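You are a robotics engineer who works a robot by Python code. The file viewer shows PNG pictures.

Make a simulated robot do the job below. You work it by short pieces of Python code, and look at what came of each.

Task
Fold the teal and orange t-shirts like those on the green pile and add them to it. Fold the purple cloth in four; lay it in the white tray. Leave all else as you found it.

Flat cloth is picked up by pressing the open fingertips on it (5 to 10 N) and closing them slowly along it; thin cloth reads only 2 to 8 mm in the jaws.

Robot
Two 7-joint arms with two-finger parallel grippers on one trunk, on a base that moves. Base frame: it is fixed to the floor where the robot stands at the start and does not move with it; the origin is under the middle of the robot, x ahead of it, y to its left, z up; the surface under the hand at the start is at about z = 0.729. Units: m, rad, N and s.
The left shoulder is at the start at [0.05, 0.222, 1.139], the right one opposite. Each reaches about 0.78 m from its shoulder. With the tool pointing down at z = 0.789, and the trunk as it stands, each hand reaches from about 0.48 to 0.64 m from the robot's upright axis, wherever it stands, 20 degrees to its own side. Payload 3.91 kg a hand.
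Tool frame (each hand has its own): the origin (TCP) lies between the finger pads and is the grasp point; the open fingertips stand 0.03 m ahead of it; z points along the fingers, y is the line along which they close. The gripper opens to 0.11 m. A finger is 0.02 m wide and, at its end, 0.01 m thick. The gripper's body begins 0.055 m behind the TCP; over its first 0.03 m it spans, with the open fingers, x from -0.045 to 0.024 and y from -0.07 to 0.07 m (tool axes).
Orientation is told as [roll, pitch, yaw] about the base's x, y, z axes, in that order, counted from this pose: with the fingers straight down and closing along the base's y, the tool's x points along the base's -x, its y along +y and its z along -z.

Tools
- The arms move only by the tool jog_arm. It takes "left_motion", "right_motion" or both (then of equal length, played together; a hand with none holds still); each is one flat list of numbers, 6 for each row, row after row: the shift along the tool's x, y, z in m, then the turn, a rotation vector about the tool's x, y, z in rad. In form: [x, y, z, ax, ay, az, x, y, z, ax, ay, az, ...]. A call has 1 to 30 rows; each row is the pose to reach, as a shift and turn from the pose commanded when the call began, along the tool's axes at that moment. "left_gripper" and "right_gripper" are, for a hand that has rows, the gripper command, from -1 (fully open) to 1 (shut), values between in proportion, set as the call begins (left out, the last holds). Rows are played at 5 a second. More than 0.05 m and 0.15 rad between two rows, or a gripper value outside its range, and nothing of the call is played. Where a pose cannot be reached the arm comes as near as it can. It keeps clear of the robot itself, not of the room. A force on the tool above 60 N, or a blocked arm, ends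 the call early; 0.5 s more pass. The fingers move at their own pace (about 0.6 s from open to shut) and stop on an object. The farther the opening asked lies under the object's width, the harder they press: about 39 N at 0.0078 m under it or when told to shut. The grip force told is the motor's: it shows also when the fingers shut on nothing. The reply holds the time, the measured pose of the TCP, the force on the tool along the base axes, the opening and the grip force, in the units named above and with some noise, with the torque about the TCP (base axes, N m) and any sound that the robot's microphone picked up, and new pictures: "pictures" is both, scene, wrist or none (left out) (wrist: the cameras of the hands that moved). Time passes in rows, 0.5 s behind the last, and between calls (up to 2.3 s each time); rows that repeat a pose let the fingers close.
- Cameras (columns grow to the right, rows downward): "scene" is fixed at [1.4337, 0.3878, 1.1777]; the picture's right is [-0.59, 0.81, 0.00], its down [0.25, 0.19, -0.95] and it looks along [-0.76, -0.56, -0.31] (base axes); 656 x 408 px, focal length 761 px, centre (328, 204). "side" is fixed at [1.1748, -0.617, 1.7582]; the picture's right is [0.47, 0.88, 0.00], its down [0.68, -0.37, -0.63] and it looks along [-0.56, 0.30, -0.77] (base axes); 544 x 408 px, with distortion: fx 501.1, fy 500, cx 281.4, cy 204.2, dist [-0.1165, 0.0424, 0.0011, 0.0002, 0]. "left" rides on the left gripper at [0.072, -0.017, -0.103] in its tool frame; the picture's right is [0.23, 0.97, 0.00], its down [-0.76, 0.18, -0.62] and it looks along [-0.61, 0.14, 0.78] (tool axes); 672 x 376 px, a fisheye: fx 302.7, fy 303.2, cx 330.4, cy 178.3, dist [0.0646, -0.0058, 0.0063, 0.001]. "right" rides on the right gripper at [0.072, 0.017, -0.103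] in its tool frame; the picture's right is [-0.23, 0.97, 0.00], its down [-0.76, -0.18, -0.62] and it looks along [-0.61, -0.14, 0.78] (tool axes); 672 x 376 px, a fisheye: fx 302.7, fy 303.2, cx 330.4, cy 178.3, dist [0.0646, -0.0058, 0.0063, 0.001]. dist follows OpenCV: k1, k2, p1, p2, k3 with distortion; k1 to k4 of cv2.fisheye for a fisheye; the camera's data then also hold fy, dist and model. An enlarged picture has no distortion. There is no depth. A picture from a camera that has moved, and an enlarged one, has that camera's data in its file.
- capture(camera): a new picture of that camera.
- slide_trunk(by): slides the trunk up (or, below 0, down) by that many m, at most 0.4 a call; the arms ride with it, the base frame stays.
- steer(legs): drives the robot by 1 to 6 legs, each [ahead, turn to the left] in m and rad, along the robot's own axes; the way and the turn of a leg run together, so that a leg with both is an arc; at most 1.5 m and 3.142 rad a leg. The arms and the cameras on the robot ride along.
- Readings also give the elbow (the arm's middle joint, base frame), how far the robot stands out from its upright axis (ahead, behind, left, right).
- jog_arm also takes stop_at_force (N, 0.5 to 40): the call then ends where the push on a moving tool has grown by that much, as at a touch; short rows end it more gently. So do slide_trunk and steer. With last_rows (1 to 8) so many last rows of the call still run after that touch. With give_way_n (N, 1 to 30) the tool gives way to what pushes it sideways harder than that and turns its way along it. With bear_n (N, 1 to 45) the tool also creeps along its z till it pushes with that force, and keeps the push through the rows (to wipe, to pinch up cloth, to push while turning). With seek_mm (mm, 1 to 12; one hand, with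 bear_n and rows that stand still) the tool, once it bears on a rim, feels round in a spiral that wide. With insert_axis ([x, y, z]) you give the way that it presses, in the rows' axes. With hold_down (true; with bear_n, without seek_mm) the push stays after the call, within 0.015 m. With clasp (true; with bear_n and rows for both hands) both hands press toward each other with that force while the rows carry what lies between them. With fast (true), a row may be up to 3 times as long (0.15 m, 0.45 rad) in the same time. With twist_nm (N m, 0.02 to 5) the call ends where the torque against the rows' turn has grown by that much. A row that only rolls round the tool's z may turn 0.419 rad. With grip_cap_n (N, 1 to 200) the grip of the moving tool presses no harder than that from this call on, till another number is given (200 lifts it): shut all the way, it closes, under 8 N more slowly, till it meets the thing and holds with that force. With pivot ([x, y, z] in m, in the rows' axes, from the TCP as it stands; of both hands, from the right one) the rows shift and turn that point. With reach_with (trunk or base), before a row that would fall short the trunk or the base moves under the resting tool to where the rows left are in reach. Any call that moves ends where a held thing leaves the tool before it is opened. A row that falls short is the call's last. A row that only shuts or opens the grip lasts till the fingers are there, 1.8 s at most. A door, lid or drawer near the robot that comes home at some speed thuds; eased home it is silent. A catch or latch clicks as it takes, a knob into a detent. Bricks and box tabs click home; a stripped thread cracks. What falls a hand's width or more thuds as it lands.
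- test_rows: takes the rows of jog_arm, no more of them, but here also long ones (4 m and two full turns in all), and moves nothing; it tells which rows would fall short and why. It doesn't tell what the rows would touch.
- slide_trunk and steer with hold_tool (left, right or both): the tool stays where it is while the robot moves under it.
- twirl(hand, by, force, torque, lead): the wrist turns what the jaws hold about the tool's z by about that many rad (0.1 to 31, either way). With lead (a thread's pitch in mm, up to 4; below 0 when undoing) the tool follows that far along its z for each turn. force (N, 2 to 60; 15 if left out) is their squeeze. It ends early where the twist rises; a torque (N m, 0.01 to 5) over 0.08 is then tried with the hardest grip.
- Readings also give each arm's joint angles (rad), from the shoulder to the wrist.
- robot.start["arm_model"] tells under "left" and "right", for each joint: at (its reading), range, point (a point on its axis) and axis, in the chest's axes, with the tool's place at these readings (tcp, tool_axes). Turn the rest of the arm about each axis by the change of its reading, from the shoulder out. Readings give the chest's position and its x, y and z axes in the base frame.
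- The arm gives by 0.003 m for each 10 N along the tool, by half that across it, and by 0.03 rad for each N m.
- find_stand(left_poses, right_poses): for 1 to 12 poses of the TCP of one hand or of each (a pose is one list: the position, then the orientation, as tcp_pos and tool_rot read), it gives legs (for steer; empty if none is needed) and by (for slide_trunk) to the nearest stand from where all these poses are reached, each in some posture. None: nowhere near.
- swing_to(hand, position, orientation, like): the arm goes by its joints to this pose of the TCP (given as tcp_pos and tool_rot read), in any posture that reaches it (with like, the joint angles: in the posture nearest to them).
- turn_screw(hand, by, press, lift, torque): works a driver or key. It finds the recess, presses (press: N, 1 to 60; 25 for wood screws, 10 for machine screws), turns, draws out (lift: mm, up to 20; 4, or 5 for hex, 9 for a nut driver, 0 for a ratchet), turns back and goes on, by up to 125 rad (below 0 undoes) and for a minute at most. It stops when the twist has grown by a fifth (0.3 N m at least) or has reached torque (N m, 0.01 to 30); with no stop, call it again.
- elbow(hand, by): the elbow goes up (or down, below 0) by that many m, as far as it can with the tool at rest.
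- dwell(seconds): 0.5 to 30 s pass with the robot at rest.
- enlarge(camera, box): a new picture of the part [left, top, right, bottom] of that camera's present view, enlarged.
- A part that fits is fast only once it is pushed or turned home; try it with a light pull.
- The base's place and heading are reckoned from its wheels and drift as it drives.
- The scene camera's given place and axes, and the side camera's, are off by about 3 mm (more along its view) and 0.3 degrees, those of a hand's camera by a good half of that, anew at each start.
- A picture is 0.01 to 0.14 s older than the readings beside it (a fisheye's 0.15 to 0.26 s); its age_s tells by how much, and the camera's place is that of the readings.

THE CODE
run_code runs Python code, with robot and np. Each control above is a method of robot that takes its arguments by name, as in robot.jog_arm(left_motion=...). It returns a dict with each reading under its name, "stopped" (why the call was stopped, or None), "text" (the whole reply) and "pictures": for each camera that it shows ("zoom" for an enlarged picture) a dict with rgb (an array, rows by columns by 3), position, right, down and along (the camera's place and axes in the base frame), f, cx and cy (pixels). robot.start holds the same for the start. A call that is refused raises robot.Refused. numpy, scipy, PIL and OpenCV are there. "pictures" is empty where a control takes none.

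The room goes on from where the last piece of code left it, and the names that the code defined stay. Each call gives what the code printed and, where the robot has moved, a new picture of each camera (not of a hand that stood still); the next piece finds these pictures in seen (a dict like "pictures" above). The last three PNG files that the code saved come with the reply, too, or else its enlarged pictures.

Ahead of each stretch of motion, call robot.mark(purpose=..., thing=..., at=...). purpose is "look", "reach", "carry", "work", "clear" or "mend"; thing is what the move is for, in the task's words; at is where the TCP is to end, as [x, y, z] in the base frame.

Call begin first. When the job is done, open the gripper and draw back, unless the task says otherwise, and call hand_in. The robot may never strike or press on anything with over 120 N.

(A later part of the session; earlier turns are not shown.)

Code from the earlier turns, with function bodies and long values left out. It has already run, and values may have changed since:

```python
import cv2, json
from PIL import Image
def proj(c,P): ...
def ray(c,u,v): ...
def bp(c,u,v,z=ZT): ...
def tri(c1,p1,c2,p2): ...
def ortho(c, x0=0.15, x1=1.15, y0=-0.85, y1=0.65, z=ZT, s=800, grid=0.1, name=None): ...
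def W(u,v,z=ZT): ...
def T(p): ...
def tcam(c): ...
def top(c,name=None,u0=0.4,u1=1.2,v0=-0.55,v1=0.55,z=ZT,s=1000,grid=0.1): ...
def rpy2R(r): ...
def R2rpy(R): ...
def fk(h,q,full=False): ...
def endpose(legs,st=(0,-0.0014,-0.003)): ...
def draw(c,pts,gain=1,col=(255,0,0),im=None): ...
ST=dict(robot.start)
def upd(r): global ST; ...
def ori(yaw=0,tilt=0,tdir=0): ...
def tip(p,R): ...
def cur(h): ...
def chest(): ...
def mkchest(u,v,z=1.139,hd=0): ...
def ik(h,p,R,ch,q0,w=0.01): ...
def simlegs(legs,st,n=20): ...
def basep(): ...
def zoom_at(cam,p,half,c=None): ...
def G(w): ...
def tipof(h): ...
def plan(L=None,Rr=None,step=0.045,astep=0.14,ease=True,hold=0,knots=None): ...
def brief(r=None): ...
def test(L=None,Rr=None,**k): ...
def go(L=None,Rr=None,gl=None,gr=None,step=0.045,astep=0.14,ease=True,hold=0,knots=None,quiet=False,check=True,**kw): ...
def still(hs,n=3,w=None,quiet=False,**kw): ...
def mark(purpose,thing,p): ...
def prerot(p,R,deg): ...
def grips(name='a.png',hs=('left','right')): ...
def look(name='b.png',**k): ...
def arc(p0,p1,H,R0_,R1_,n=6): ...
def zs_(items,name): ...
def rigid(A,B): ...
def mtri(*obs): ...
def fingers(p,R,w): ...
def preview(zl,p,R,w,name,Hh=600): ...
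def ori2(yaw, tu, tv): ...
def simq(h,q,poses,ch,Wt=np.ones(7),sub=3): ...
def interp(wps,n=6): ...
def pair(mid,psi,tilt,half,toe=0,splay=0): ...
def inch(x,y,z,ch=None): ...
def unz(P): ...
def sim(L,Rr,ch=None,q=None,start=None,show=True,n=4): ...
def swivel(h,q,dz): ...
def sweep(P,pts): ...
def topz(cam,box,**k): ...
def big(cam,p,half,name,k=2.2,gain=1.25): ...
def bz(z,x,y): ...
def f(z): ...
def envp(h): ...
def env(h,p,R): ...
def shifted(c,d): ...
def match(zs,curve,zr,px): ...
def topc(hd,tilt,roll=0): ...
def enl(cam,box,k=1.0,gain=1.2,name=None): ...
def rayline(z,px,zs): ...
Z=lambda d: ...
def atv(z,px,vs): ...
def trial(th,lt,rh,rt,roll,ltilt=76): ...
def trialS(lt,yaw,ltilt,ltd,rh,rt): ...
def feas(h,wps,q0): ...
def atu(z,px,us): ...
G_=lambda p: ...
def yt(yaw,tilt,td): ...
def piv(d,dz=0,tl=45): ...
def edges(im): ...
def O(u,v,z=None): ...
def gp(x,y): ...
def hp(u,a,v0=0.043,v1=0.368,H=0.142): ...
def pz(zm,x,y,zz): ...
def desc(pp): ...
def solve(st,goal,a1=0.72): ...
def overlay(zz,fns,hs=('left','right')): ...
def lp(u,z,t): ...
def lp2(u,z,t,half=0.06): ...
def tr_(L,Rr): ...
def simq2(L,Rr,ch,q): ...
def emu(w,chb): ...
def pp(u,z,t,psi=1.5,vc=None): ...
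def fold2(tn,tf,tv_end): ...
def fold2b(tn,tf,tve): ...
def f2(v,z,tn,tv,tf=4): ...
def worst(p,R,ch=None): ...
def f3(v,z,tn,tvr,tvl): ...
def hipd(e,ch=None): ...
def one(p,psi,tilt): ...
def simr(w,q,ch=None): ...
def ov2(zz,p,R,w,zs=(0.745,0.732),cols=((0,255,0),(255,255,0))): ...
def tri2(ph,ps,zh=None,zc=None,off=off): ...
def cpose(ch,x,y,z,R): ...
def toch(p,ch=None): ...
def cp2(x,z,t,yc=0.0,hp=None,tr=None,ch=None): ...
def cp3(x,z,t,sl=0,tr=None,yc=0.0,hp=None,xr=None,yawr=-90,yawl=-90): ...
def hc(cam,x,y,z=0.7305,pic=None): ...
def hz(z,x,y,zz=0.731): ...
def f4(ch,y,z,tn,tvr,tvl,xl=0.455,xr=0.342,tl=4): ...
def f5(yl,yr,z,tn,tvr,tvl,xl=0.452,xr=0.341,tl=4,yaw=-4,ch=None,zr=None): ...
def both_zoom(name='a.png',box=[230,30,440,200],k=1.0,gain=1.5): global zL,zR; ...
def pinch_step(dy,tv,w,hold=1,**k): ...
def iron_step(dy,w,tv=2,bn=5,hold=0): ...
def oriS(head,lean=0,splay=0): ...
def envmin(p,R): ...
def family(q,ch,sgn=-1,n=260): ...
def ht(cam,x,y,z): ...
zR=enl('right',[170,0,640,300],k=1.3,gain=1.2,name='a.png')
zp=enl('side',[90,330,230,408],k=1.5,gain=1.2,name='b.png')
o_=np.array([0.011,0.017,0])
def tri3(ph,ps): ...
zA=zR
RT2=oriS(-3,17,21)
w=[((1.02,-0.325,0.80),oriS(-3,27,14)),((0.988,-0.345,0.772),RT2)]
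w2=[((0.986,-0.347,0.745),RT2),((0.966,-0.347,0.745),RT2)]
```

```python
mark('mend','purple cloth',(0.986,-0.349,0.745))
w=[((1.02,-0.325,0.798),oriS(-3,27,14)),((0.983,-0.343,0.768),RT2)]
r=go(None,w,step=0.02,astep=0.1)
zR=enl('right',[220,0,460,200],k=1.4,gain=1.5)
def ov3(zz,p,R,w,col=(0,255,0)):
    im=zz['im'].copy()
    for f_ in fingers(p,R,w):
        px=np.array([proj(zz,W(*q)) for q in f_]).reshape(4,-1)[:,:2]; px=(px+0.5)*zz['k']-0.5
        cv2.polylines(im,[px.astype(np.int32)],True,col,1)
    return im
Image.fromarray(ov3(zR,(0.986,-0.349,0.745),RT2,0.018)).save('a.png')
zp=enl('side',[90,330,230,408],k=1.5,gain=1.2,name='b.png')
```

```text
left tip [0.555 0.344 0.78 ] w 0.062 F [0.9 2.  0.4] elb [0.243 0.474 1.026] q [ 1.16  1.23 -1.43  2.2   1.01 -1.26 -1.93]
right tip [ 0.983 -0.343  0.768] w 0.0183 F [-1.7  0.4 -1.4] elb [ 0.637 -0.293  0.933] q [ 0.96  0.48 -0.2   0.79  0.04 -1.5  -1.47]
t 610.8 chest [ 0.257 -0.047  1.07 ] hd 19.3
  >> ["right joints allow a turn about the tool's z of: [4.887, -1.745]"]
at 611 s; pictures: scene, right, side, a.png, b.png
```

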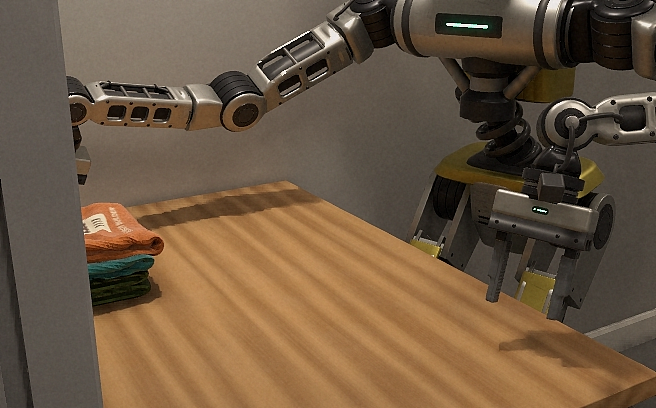

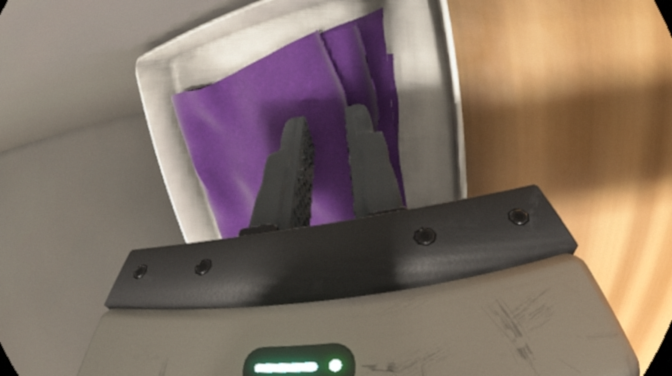

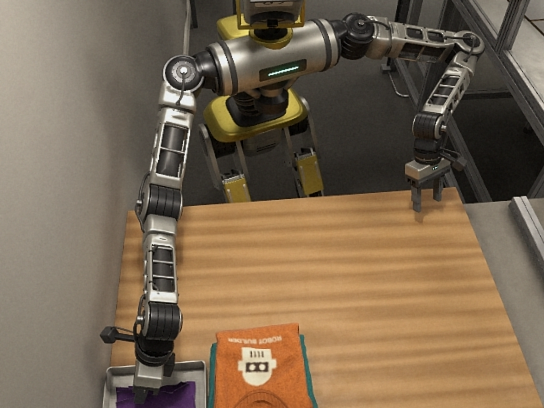

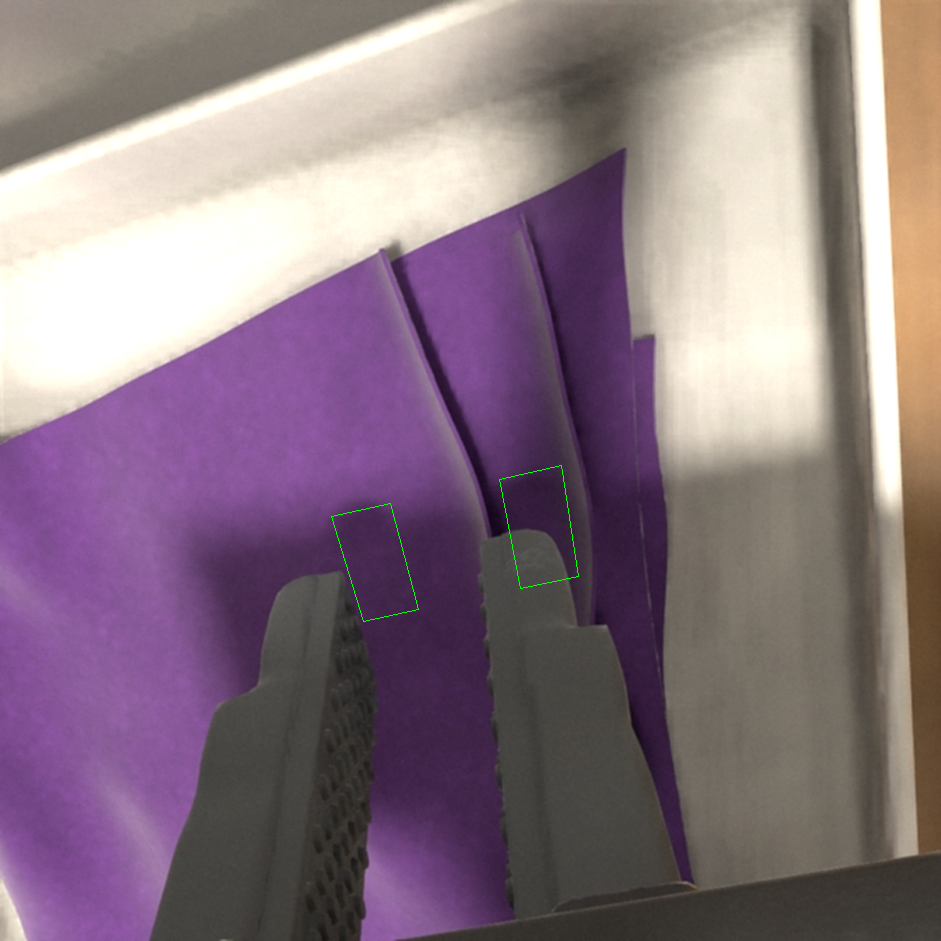

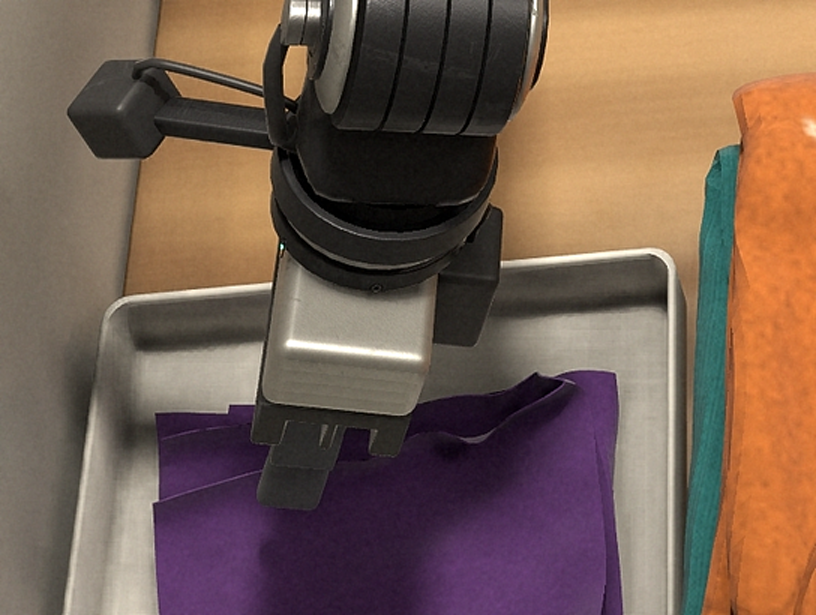

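```python
print('L1',mtri(bz(zA,545,58),bz(zR,382,249)),'L2',mtri(bz(zA,672,8),bz(zR,522,213)),'L4',mtri(bz(zA,730,106),bz(zR,654,336)))
def edge3(pR,polyA):
    best=[]
    for z in np.arange(0.73,0.765,0.0005):
        c,p=bz(zR,*pR); a=T(bp(c,p[0],p[1],z))
        Q=np.array([T(bp(zA,*bz(zA,*q)[1],z)) for q in polyA]); o=np.argsort(Q[:,1])
        best.append((abs(np.interp(a[1],Q[o,1],Q[o,0])-a[0]),*a))
    return np.round(min(best),4)
A1=[(545,58),(552,120),(556,200),(551,280),(538,350)]; A2=[(672,8),(660,120),(638,220),(612,290),(594,350)]
for p_ in [(430,375),(465,450),(487,520)]: print('L1',edge3(p_,A1))
for p_ in [(555,340),(580,450),(594,540)]: print('L2',edge3(p_,A2))
```

```text
L1 (array([ 0.989, -0.395,  0.75 ]), [0.0001, 0.0001]) L2 (array([ 0.967, -0.395,  0.75 ]), [0.0, 0.0]) L4 (array([ 0.952, -0.376,  0.739]), [0.0002, 0.0002])
L1 [ 0.     0.983 -0.376  0.753]
L1 [ 0.     0.981 -0.364  0.749]
L1 [ 0.     0.98  -0.353  0.747]
L2 [ 0.     0.964 -0.377  0.752]
L2 [ 0.     0.963 -0.361  0.75 ]
L2 [ 0.     0.963 -0.347  0.746]
at 611 s; pictures: none, as the robot has not moved
```

```python
RT2=oriS(-3,16,23)
pt=(0.9855,-0.356,0.751)
E=env('right',pt,RT2); print(E[:,1].min(),E[:,1].max(),E[E[:,2].argmin()]); simr([(pt,RT2)],ST['right_joint angles'])
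r=go(None,[((0.985,-0.352,0.76),RT2),(pt,RT2)],step=0.008,quiet=True)
r=still(['right'],n=3,bear_n=4)
zR=enl('right',[250,30,430,190],k=1.3,gain=1.6,name='a.png')
zp=enl('side',[105,360,185,408],k=1.6,gain=1.5,name='b.png')
```

```text
-0.4101316204530101 -0.24830603424733744 [ 0.898 -0.286  0.791]
[ 0.986 -0.356  0.751] q [ 0.99  0.48 -0.22  0.67  0.02 -1.43 -1.47] elb [ 0.641 -0.288  0.939] hip 0.454 worst -0.332 err 0.000
left tip [0.555 0.344 0.78 ] w 0.062 F [1.  2.  0.2] elb [0.243 0.474 1.026] q [ 1.16  1.23 -1.43  2.2   1.01 -1.26 -1.93]
right tip [ 0.988 -0.358  0.747] w 0.0183 F [-2.1  0.1 -0.6] elb [ 0.643 -0.287  0.942] q [ 1.    0.48 -0.22  0.63  0.01 -1.4  -1.47]
t 612.8 chest [ 0.257 -0.047  1.07 ] hd 19.3
  >> ["right joints allow a turn about the tool's z of: [4.712, -1.571]"]
at 613 s; pictures: scene, right, side, a.png, b.png
```

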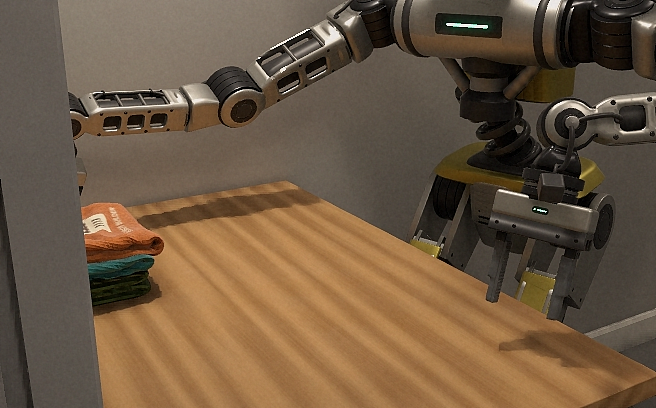

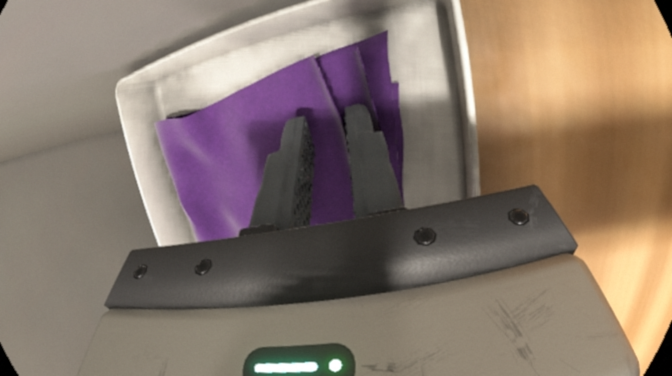

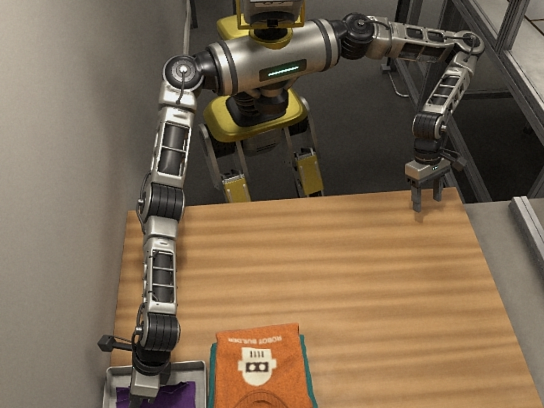

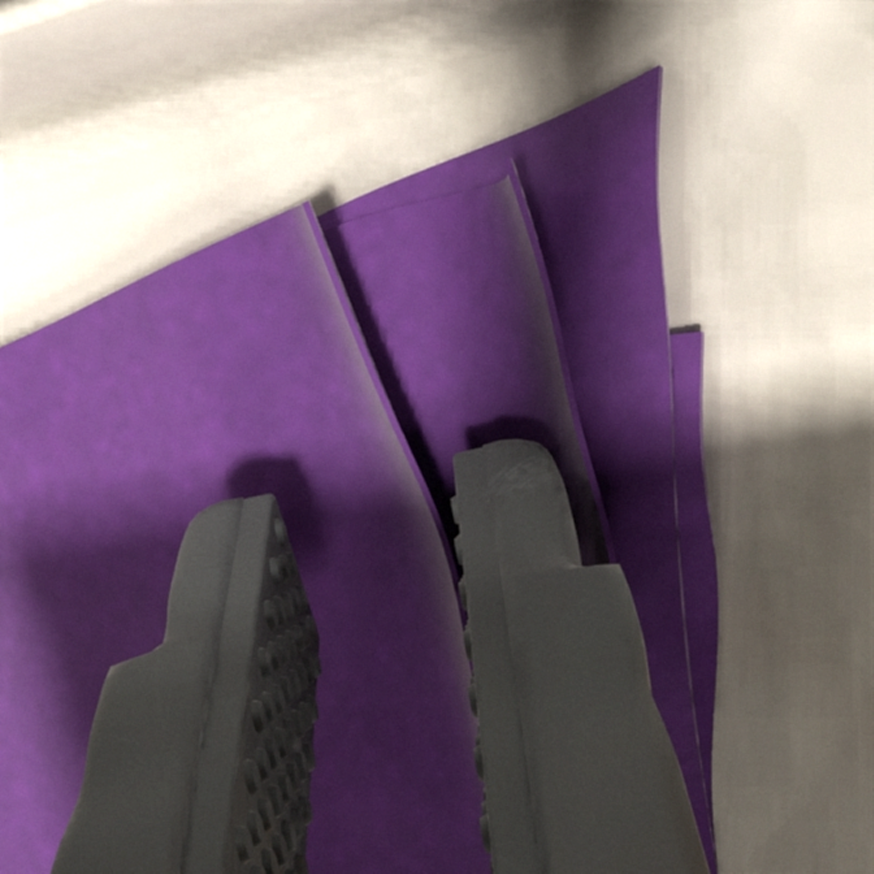

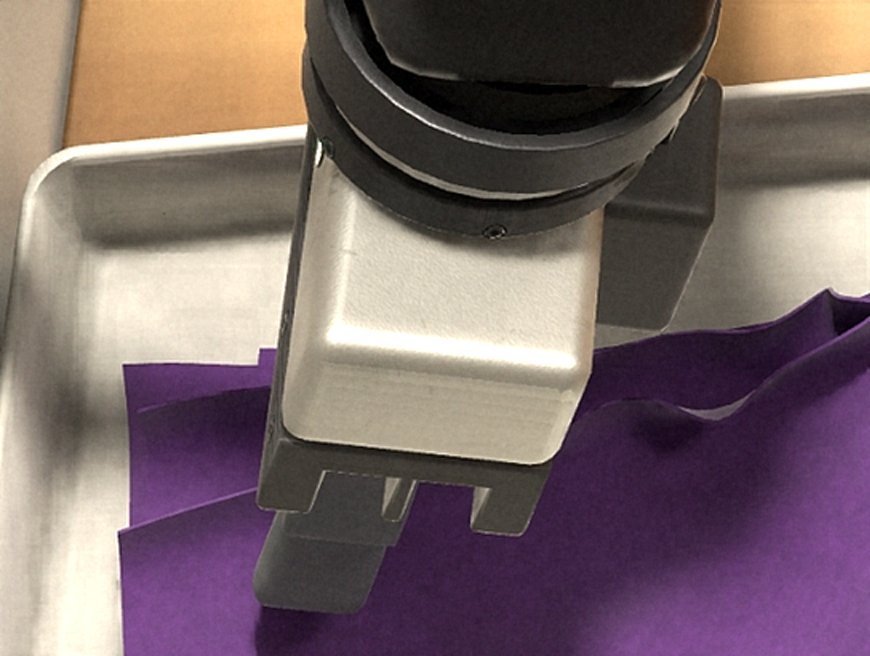

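```python
p=tipof('right')
r=go(None,[(p+np.array([-0.001,0,-0.002]),RT2)],step=0.005,ease=False,quiet=True)
p=tipof('right')
r=go(None,[(p+np.array([-0.002,0,-0.002]),RT2)],gr=0.0,step=0.005,ease=False,hold=3,grip_cap_n=20)
zR=enl('right',[250,30,430,190],k=1.3,gain=1.6,name='a.png')
```

```text
left tip [0.555 0.344 0.78 ] w 0.062 F [1.  2.1 0.2] elb [0.243 0.474 1.026] q [ 1.16  1.23 -1.43  2.2   1.01 -1.26 -1.93]
right tip [ 0.984 -0.358  0.743] w 0.0015 F [-2.   0.1 -0.7] elb [ 0.64  -0.289  0.937] q [ 0.98  0.48 -0.22  0.65  0.02 -1.41 -1.47]
t 614.2 chest [ 0.257 -0.047  1.07 ] hd 19.3
  >> ["right joints allow a turn about the tool's z of: [4.712, -1.571]"]
at 614 s; pictures: scene, right, side, a.png
```

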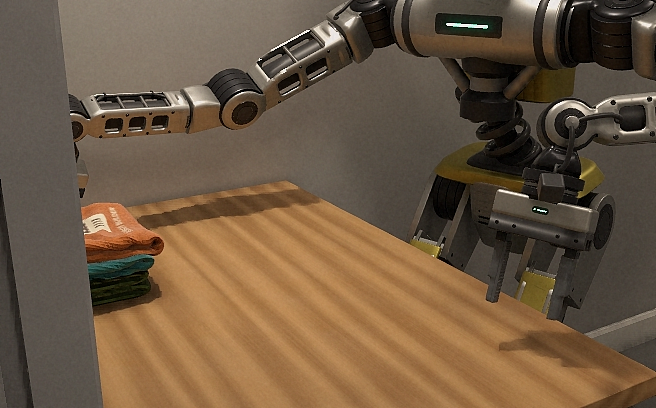

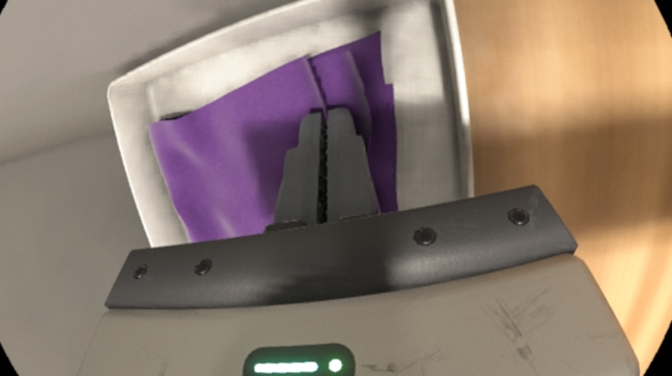

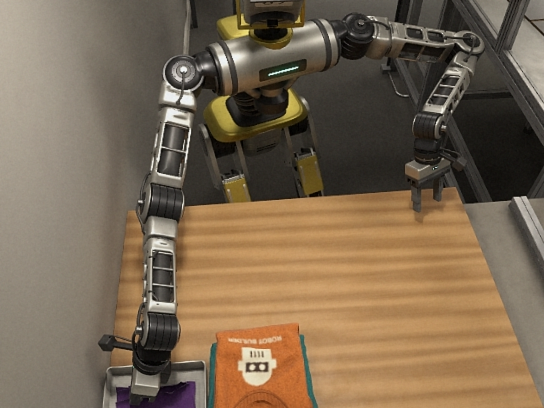

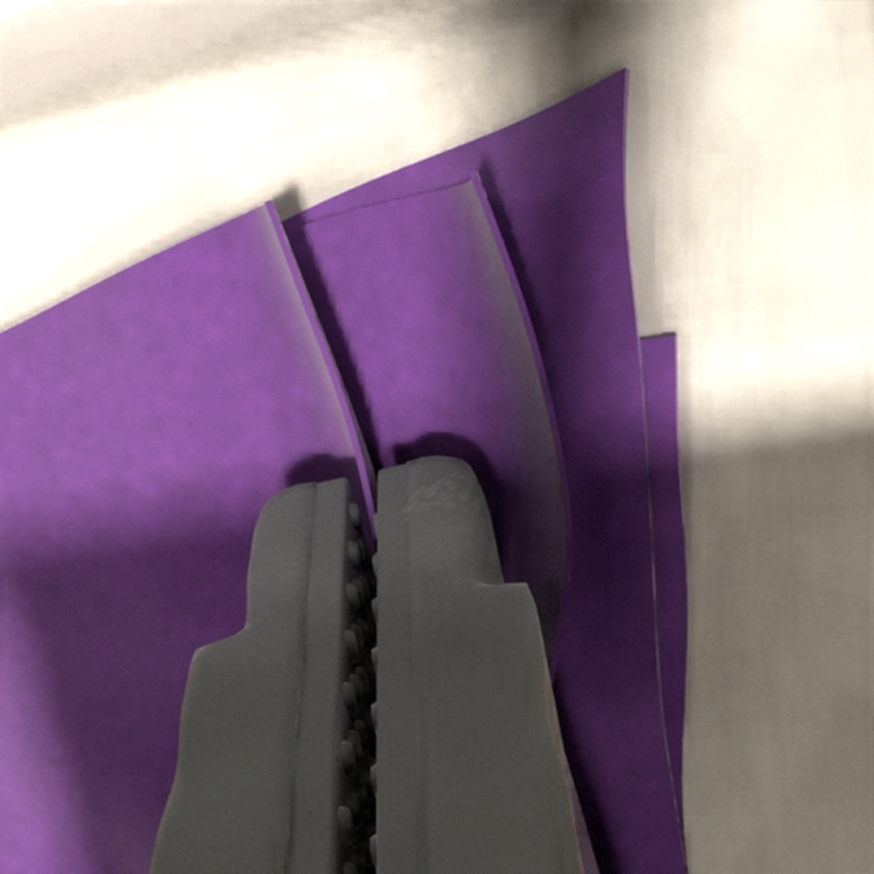

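```python
p=tipof('right')
w=[(p+np.array([-0.003,0,0.009]),RT2),(p+np.array([-0.014,0.0005,0.013]),RT2),(p+np.array([-0.024,0.001,0.011]),RT2)]
simr(w,ST['right_joint angles'])
r=go(None,w,step=0.006)
zR=enl('right',[100,0,480,260],k=1.4,gain=1.4,name='a.png')
zp=enl('side',[90,330,230,408],k=1.5,gain=1.2,name='b.png')
```

```text
[ 0.981 -0.358  0.752] q [ 0.96  0.49 -0.21  0.72  0.03 -1.45 -1.47] elb [ 0.637 -0.293  0.934] hip 0.454 worst -0.341 err 0.000
[ 0.97  -0.358  0.756] q [ 0.89  0.51 -0.2   0.84  0.04 -1.52 -1.46] elb [ 0.628 -0.302  0.921] hip 0.451 worst -0.358 err 0.000
[ 0.96  -0.357  0.754] q [ 0.84  0.52 -0.18  0.93  0.05 -1.55 -1.45] elb [ 0.62  -0.309  0.911] hip 0.448 worst -0.369 err 0.000
left tip [0.555 0.344 0.78 ] w 0.062 F [0.9 2.1 0.4] elb [0.243 0.474 1.026] q [ 1.16  1.23 -1.43  2.2   1.01 -1.26 -1.93]
right tip [ 0.96  -0.357  0.754] w 0.0015 F [-1.9 -0.4 -1. ] elb [ 0.62  -0.309  0.911] q [ 0.84  0.52 -0.18  0.93  0.05 -1.56 -1.45]
t 616.4 chest [ 0.257 -0.047  1.07 ] hd 19.3
  >> ["right joints allow a turn about the tool's z of: [4.887, -1.745]"]
at 616 s; pictures: scene, right, side, a.png, b.png
```

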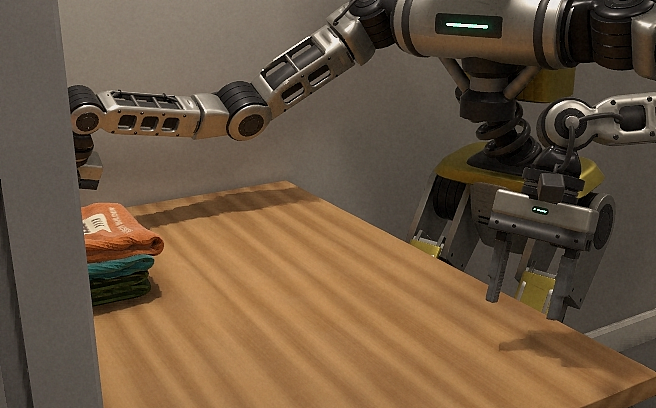

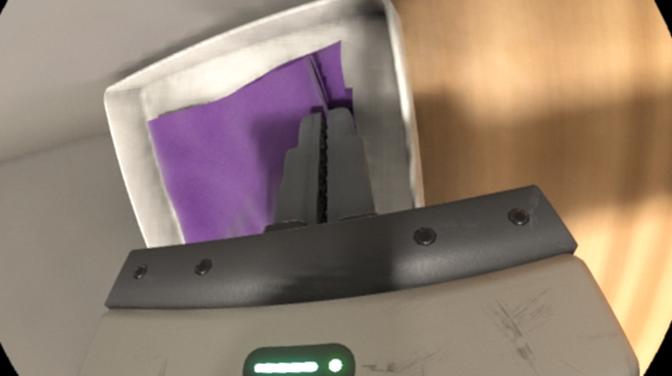

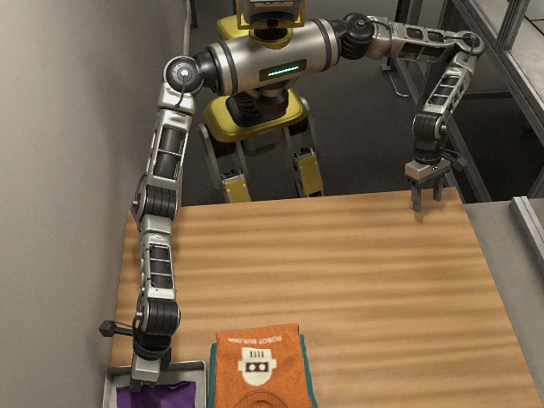

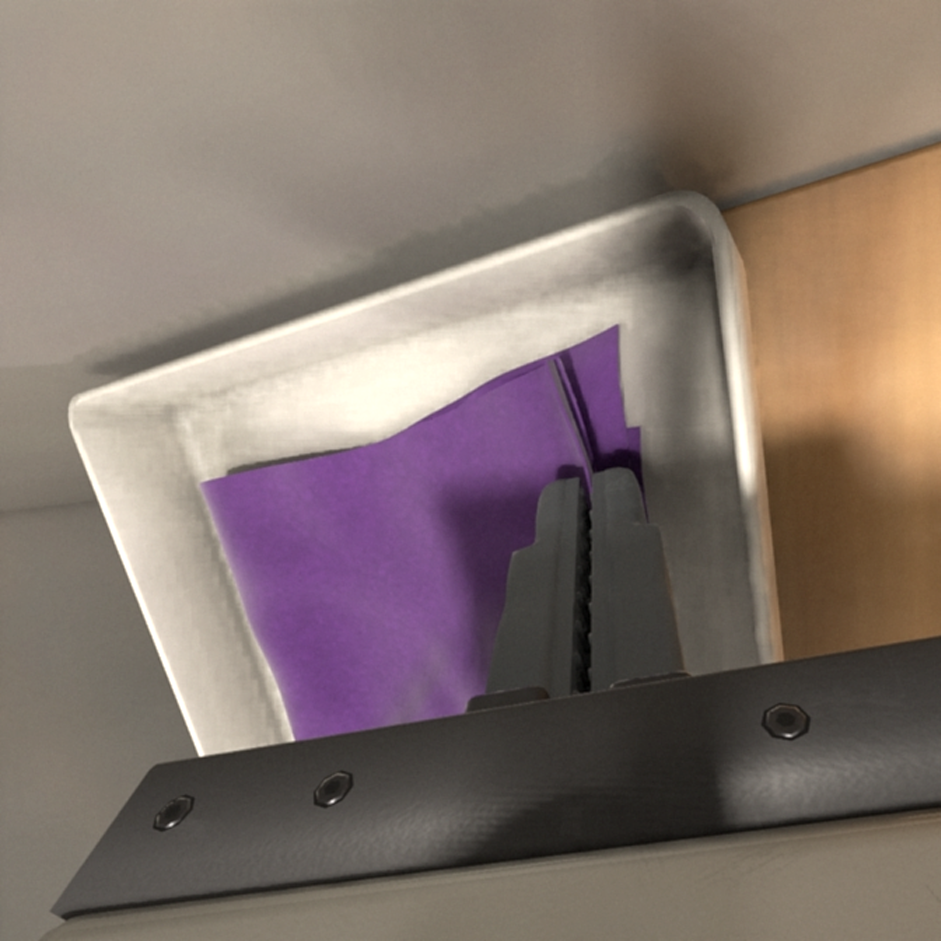

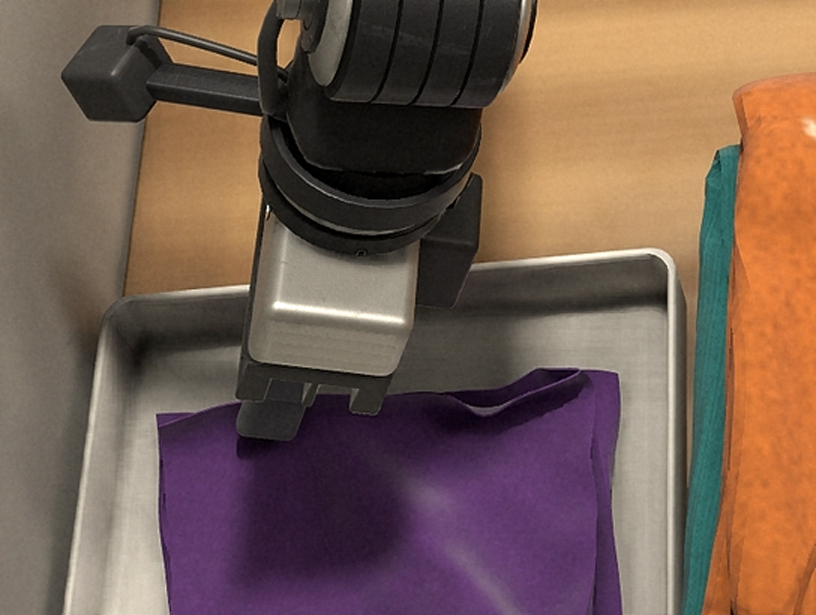

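```python
mark('clear','purple cloth',(0.96,-0.345,0.93))
p=tipof('right')
w=[(p+np.array([-0.001,0.003,0.012]),RT2),(p+np.array([0.0,0.012,0.035]),oriS(-3,19,20))]
simr(w,ST['right_joint angles'])
r=go(None,w,gr=0.016,step=0.012,quiet=True)
r=upd(robot.slide_trunk(by=0.14)); brief(r)
zR=enl('right',[150,0,480,260],k=1.4,gain=1.3,name='a.png')
zp=enl('side',[90,330,230,408],k=1.5,gain=1.2,name='b.png')
```

```text
[ 0.959 -0.354  0.766] q [ 0.84  0.53 -0.18  0.96  0.05 -1.59 -1.45] elb [ 0.621 -0.309  0.912] hip 0.449 worst -0.372 err 0.000
[ 0.96  -0.345  0.789] q [ 0.82  0.54 -0.15  1.08  0.09 -1.63 -1.46] elb [ 0.617 -0.316  0.909] hip 0.450 worst -0.389 err 0.000
left tip [0.555 0.344 0.919] w 0.062 F [-1.8  1.3 -1.6] elb [0.243 0.474 1.165] q [ 1.16  1.23 -1.43  2.2   1.01 -1.26 -1.93]
right tip [ 0.96  -0.345  0.928] w 0.0158 F [-1.2 -0.2 -2. ] elb [ 0.617 -0.316  1.048] q [ 0.82  0.54 -0.15  1.08  0.09 -1.63 -1.46]
t 620.1 chest [ 0.257 -0.047  1.21 ] hd 19.3
at 620 s; pictures: scene, right, left, side, a.png, b.png
```

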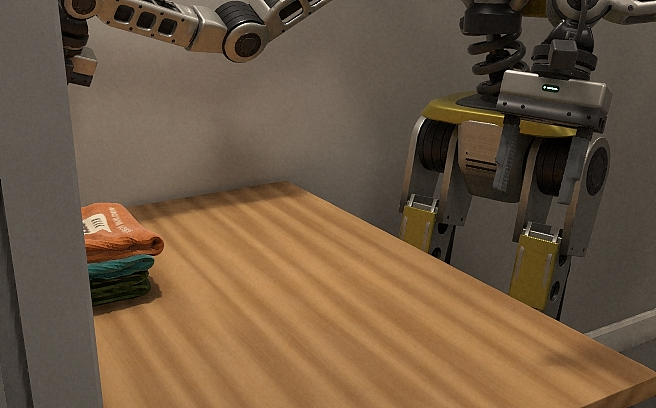

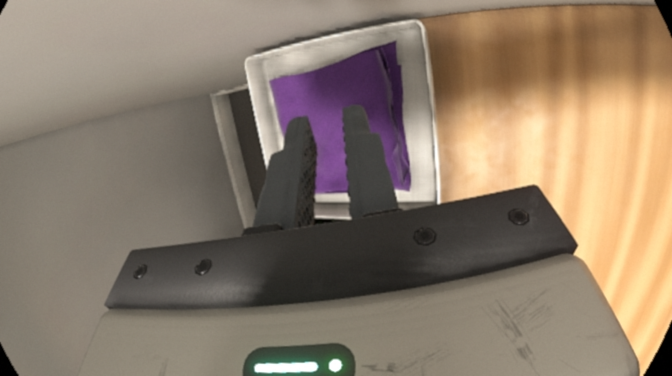

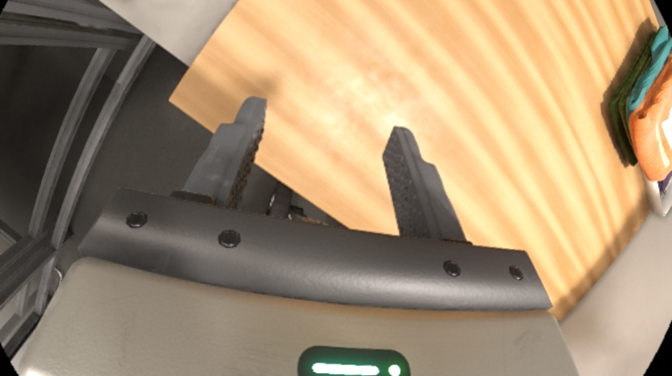

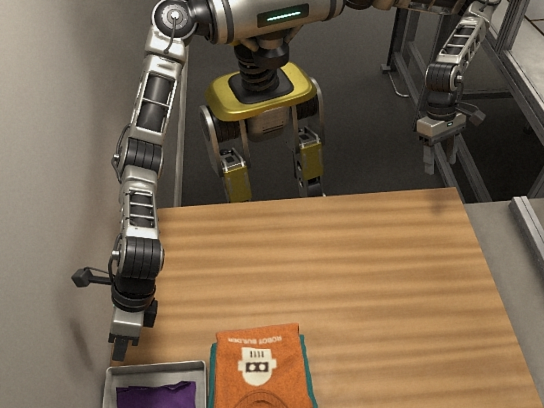

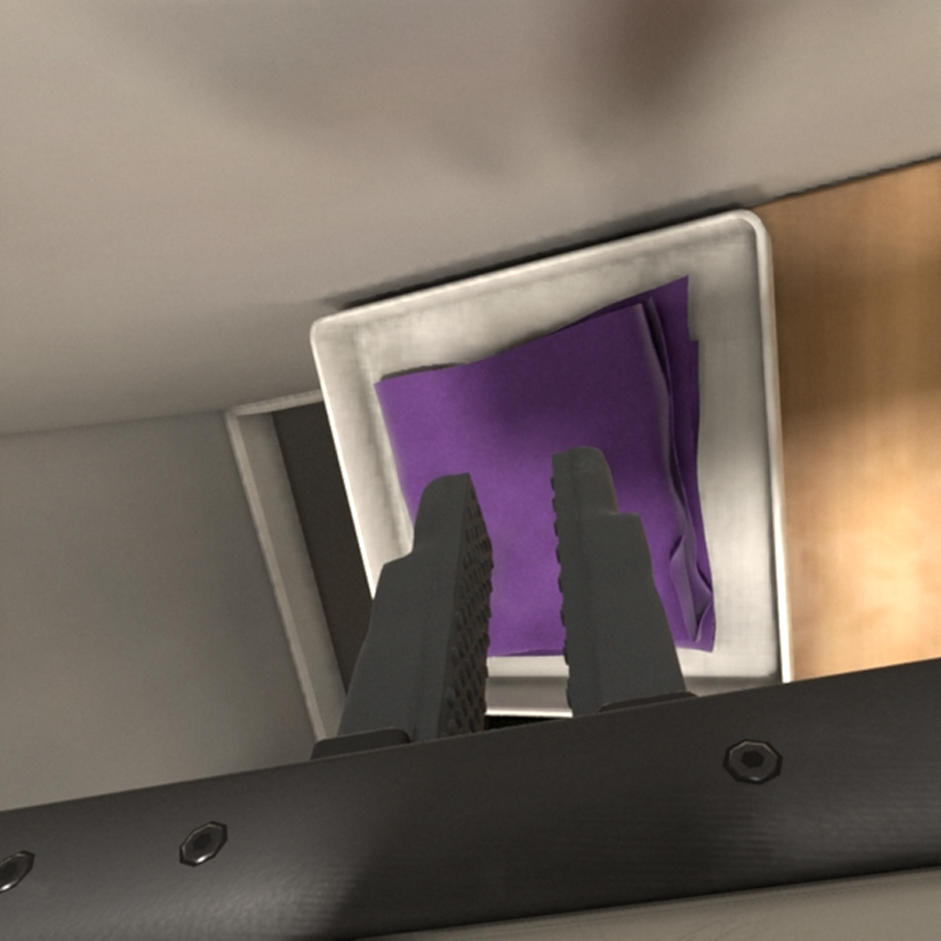

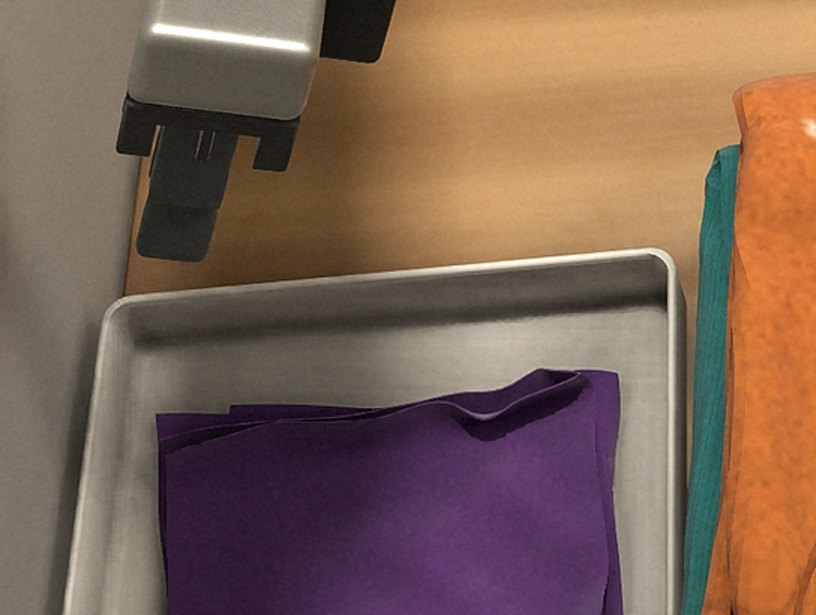

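```python
w=[((0.93,-0.22,0.935),oriS(-3,20,12)),((0.87,-0.09,0.94),oriS(-8,22,0)),((0.78,-0.02,0.94),oriS(-15,25,0))]
simr(w,ST['right_joint angles']); test(None,w)
```

```text
[ 0.93  -0.22   0.935] q [ 0.77  0.36 -0.16  1.31  0.08 -1.79 -1.28] elb [ 0.609 -0.268  1.024] hip 0.416 worst -0.366 err 0.000
[ 0.87 -0.09  0.94] q [ 0.68  0.13 -0.19  1.55  0.01 -1.88 -0.98] elb [ 0.579 -0.206  0.992] hip 0.359 worst -0.335 err 0.000
[ 0.78 -0.02  0.94] q [ 0.5  -0.17 -0.27  1.77 -0.39 -1.99 -0.87] elb [ 0.508 -0.134  0.963] hip 0.265 worst -0.284 err 0.000
{'right': 10} every row is in reach
at 620 s; pictures: scene, side
```

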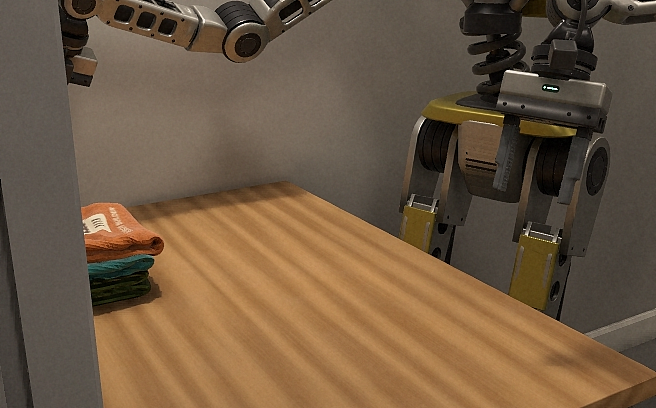

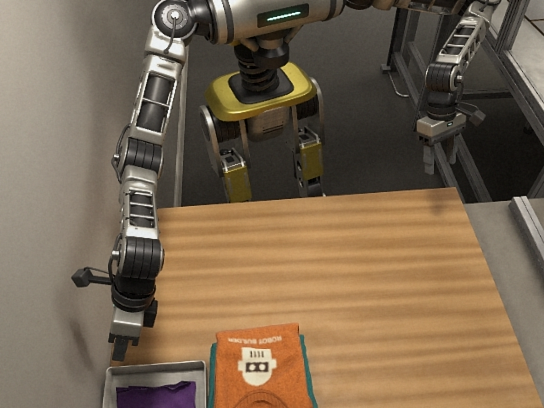

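```python
w=[((0.925,-0.23,0.935),oriS(-8,22,12)),((0.86,-0.12,0.935),oriS(-22,27,2)),((0.785,-0.07,0.925),oriS(-35,30,-4))]
o=simq('right',ST['right_joint angles'],interp([(tipof('right'),cur('right')[1])]+w,6),chest())
hmin=min(hipd(x[1]) for x in o); q6=min(x[0][5] for x in o); vmin=min(x[1][1] for x in o); print(hmin,q6,vmin)
simr(w,ST['right_joint angles'])
print('lowest',min(env('right',p,R)[:,2].min() for p,R in w))
if hmin>0.275 and q6>-1.9 and vmin>-0.335:
    mark('clear','purple cloth',w[-1][0])
    r=go(None,w,gr=0.09,step=0.04)
    look('b.png',u0=0.45,u1=1.15,v0=-0.47,v1=0.46,s=1100)
    zR=enl('right',[20,0,420,376],k=1.4,gain=1.1,name='a.png')
    zs=enl('scene',[70,180,200,330],k=2,gain=1.4,name='c.png')
```

```text
0.2892444264538278 -1.9999522169093547 -0.3099471347953179
[ 0.925 -0.23   0.935] q [ 0.74  0.37 -0.15  1.35  0.05 -1.8  -1.2 ] elb [ 0.603 -0.272  1.017] hip 0.413 worst -0.374 err 0.000
[ 0.86  -0.12   0.935] q [ 0.61  0.14 -0.22  1.62 -0.15 -1.91 -0.79] elb [ 0.565 -0.212  0.98 ] hip 0.350 worst -0.339 err 0.000
[ 0.785 -0.07   0.925] q [ 0.46 -0.02 -0.35  1.81 -0.38 -2.   -0.47] elb [ 0.514 -0.18   0.951] hip 0.289 worst -0.305 err 0.000
lowest 0.9618439466723511
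at 620 s; pictures: none, as the robot has not moved
```

```python
for w in ([((0.925,-0.23,0.935),oriS(-3,26,12)),((0.86,-0.13,0.925),oriS(-8,32,6)),((0.79,-0.09,0.905),oriS(-12,36,3))],
          [((0.925,-0.23,0.935),oriS(-3,28,12)),((0.86,-0.13,0.925),oriS(-10,36,6)),((0.80,-0.10,0.905),oriS(-15,40,3))]):
    o=simq('right',ST['right_joint angles'],interp([(tipof('right'),cur('right')[1])]+w,6),chest())
    hmin=min(hipd(x[1]) for x in o); q6=min(x[0][5] for x in o); vmin=min(x[1][1] for x in o); low=min(min(env('right',p,R)[:,2].min(),fingers(p,R,0.09)[:,:,2].min()) for p,R in w); print(hmin,q6,vmin,low)
    if hmin>0.275 and q6>-1.87 and vmin>-0.335 and low>0.86:
        mark('clear','purple cloth',w[-1][0])
        r=go(None,w,gr=0.09,step=0.04)
        look('b.png',u0=0.45,u1=1.15,v0=-0.47,v1=0.46,s=1100)
        zR=enl('right',[20,0,420,376],k=1.4,gain=1.1,name='a.png')
        zs=enl('scene',[70,180,200,330],k=2,gain=1.4,name='c.png')
        break
```

```text
0.3033650586704903 -1.8182430435716048 -0.3124346804993062 0.8721927562207868
left tip [0.555 0.344 0.92 ] w 0.062 F [-1.7  1.4 -1.7] elb [0.243 0.474 1.166] q [ 1.16  1.23 -1.43  2.2   1.01 -1.26 -1.93]
right tip [ 0.79  -0.09   0.908] w 0.0899 F [-2.  -0.7 -1.6] elb [ 0.496 -0.236  0.937] q [ 0.33  0.14 -0.38  1.94 -0.27 -1.82 -0.78]
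t 622.4 chest [ 0.257 -0.047  1.21 ] hd 19.3
  >> ["right joints allow a turn about the tool's z of: [0.698, -3.665]"]
at 622 s; pictures: scene, right, side, b.png, a.png, c.png
```

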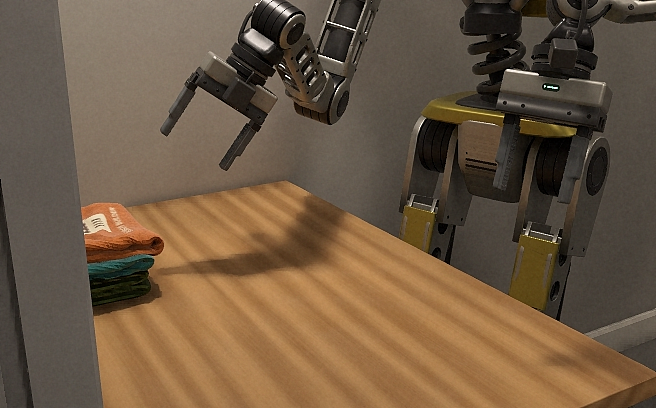

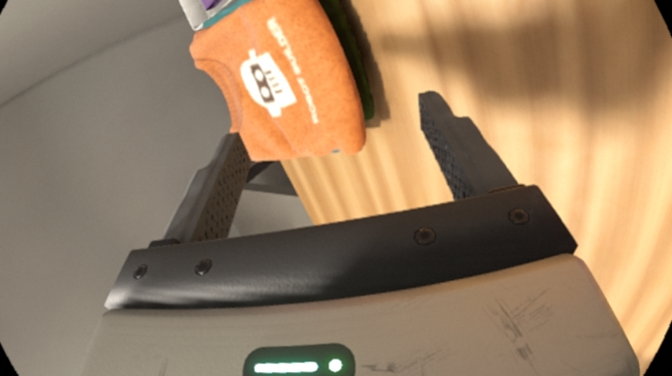

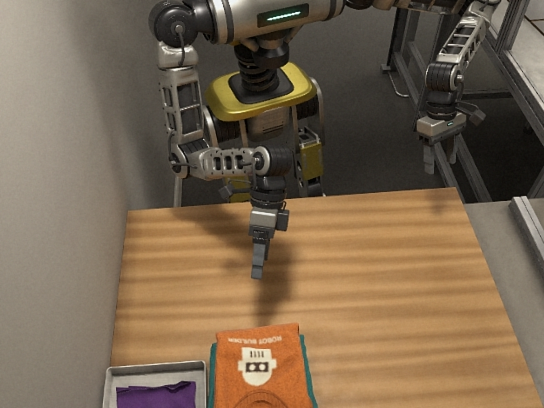

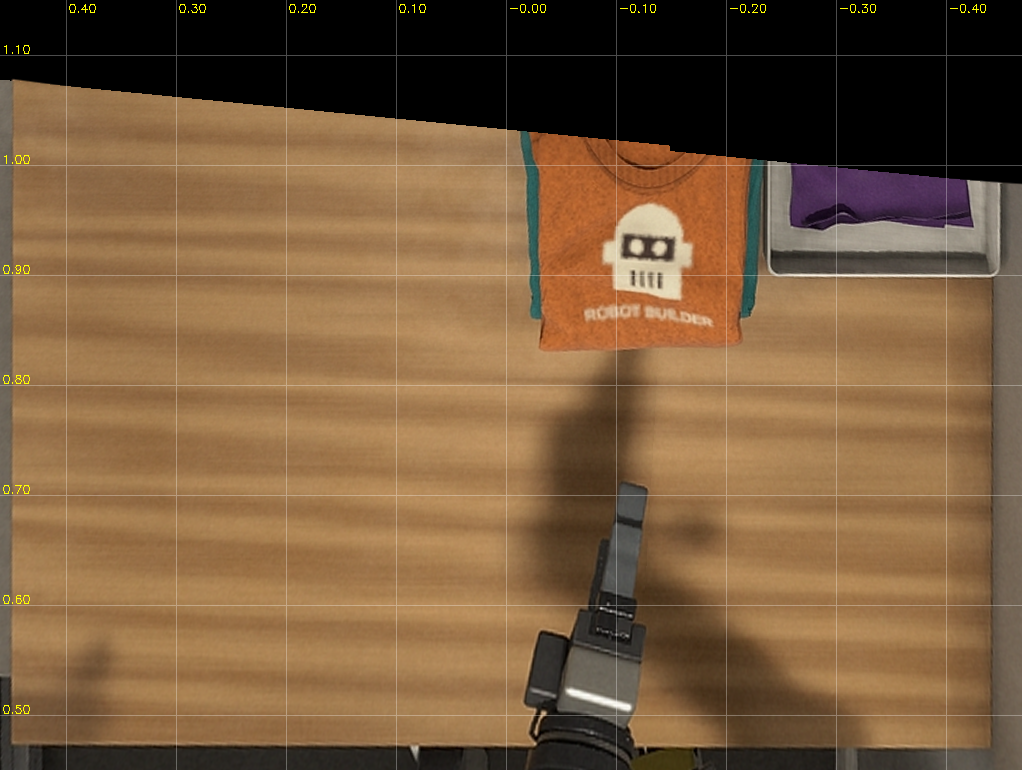

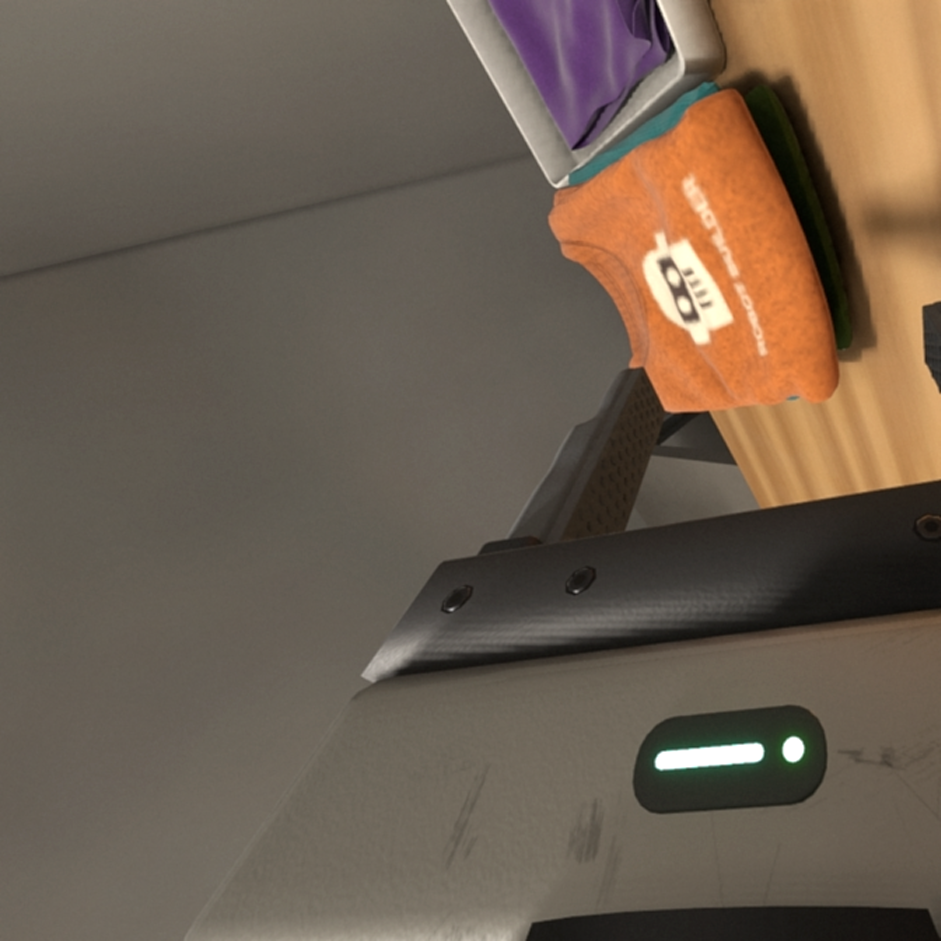

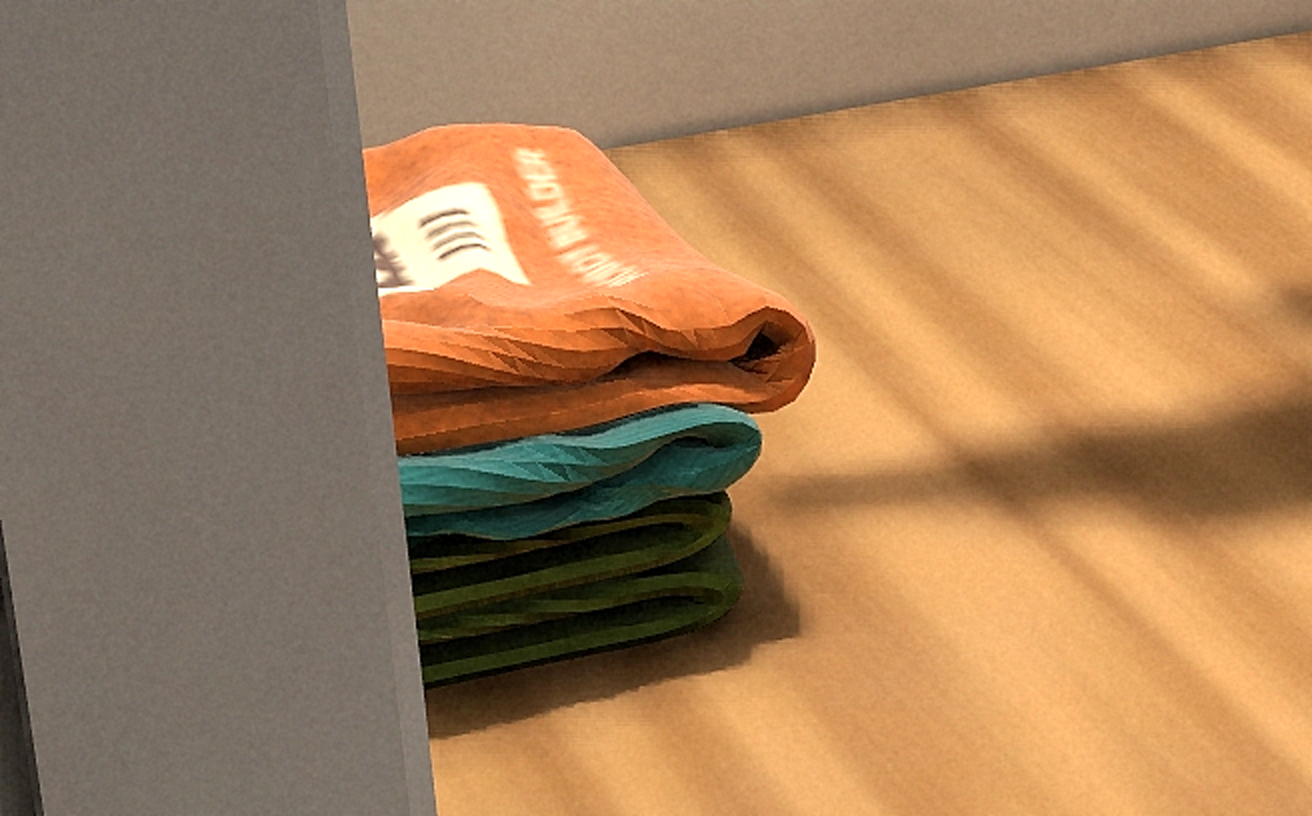

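```python
a=robot.start['pictures']['side']['rgb']; b=robot.capture(camera='side')['pictures']['side']['rgb']
Image.fromarray(np.hstack([a,b])).save('a.png')
Image.fromarray(cv2.resize(np.hstack([a[310:408,90:330],b[310:408,90:330]]),None,fx=3,fy=3,interpolation=cv2.INTER_CUBIC)).save('b.png')
```

```text
at 622 s; pictures: a.png, b.png
```

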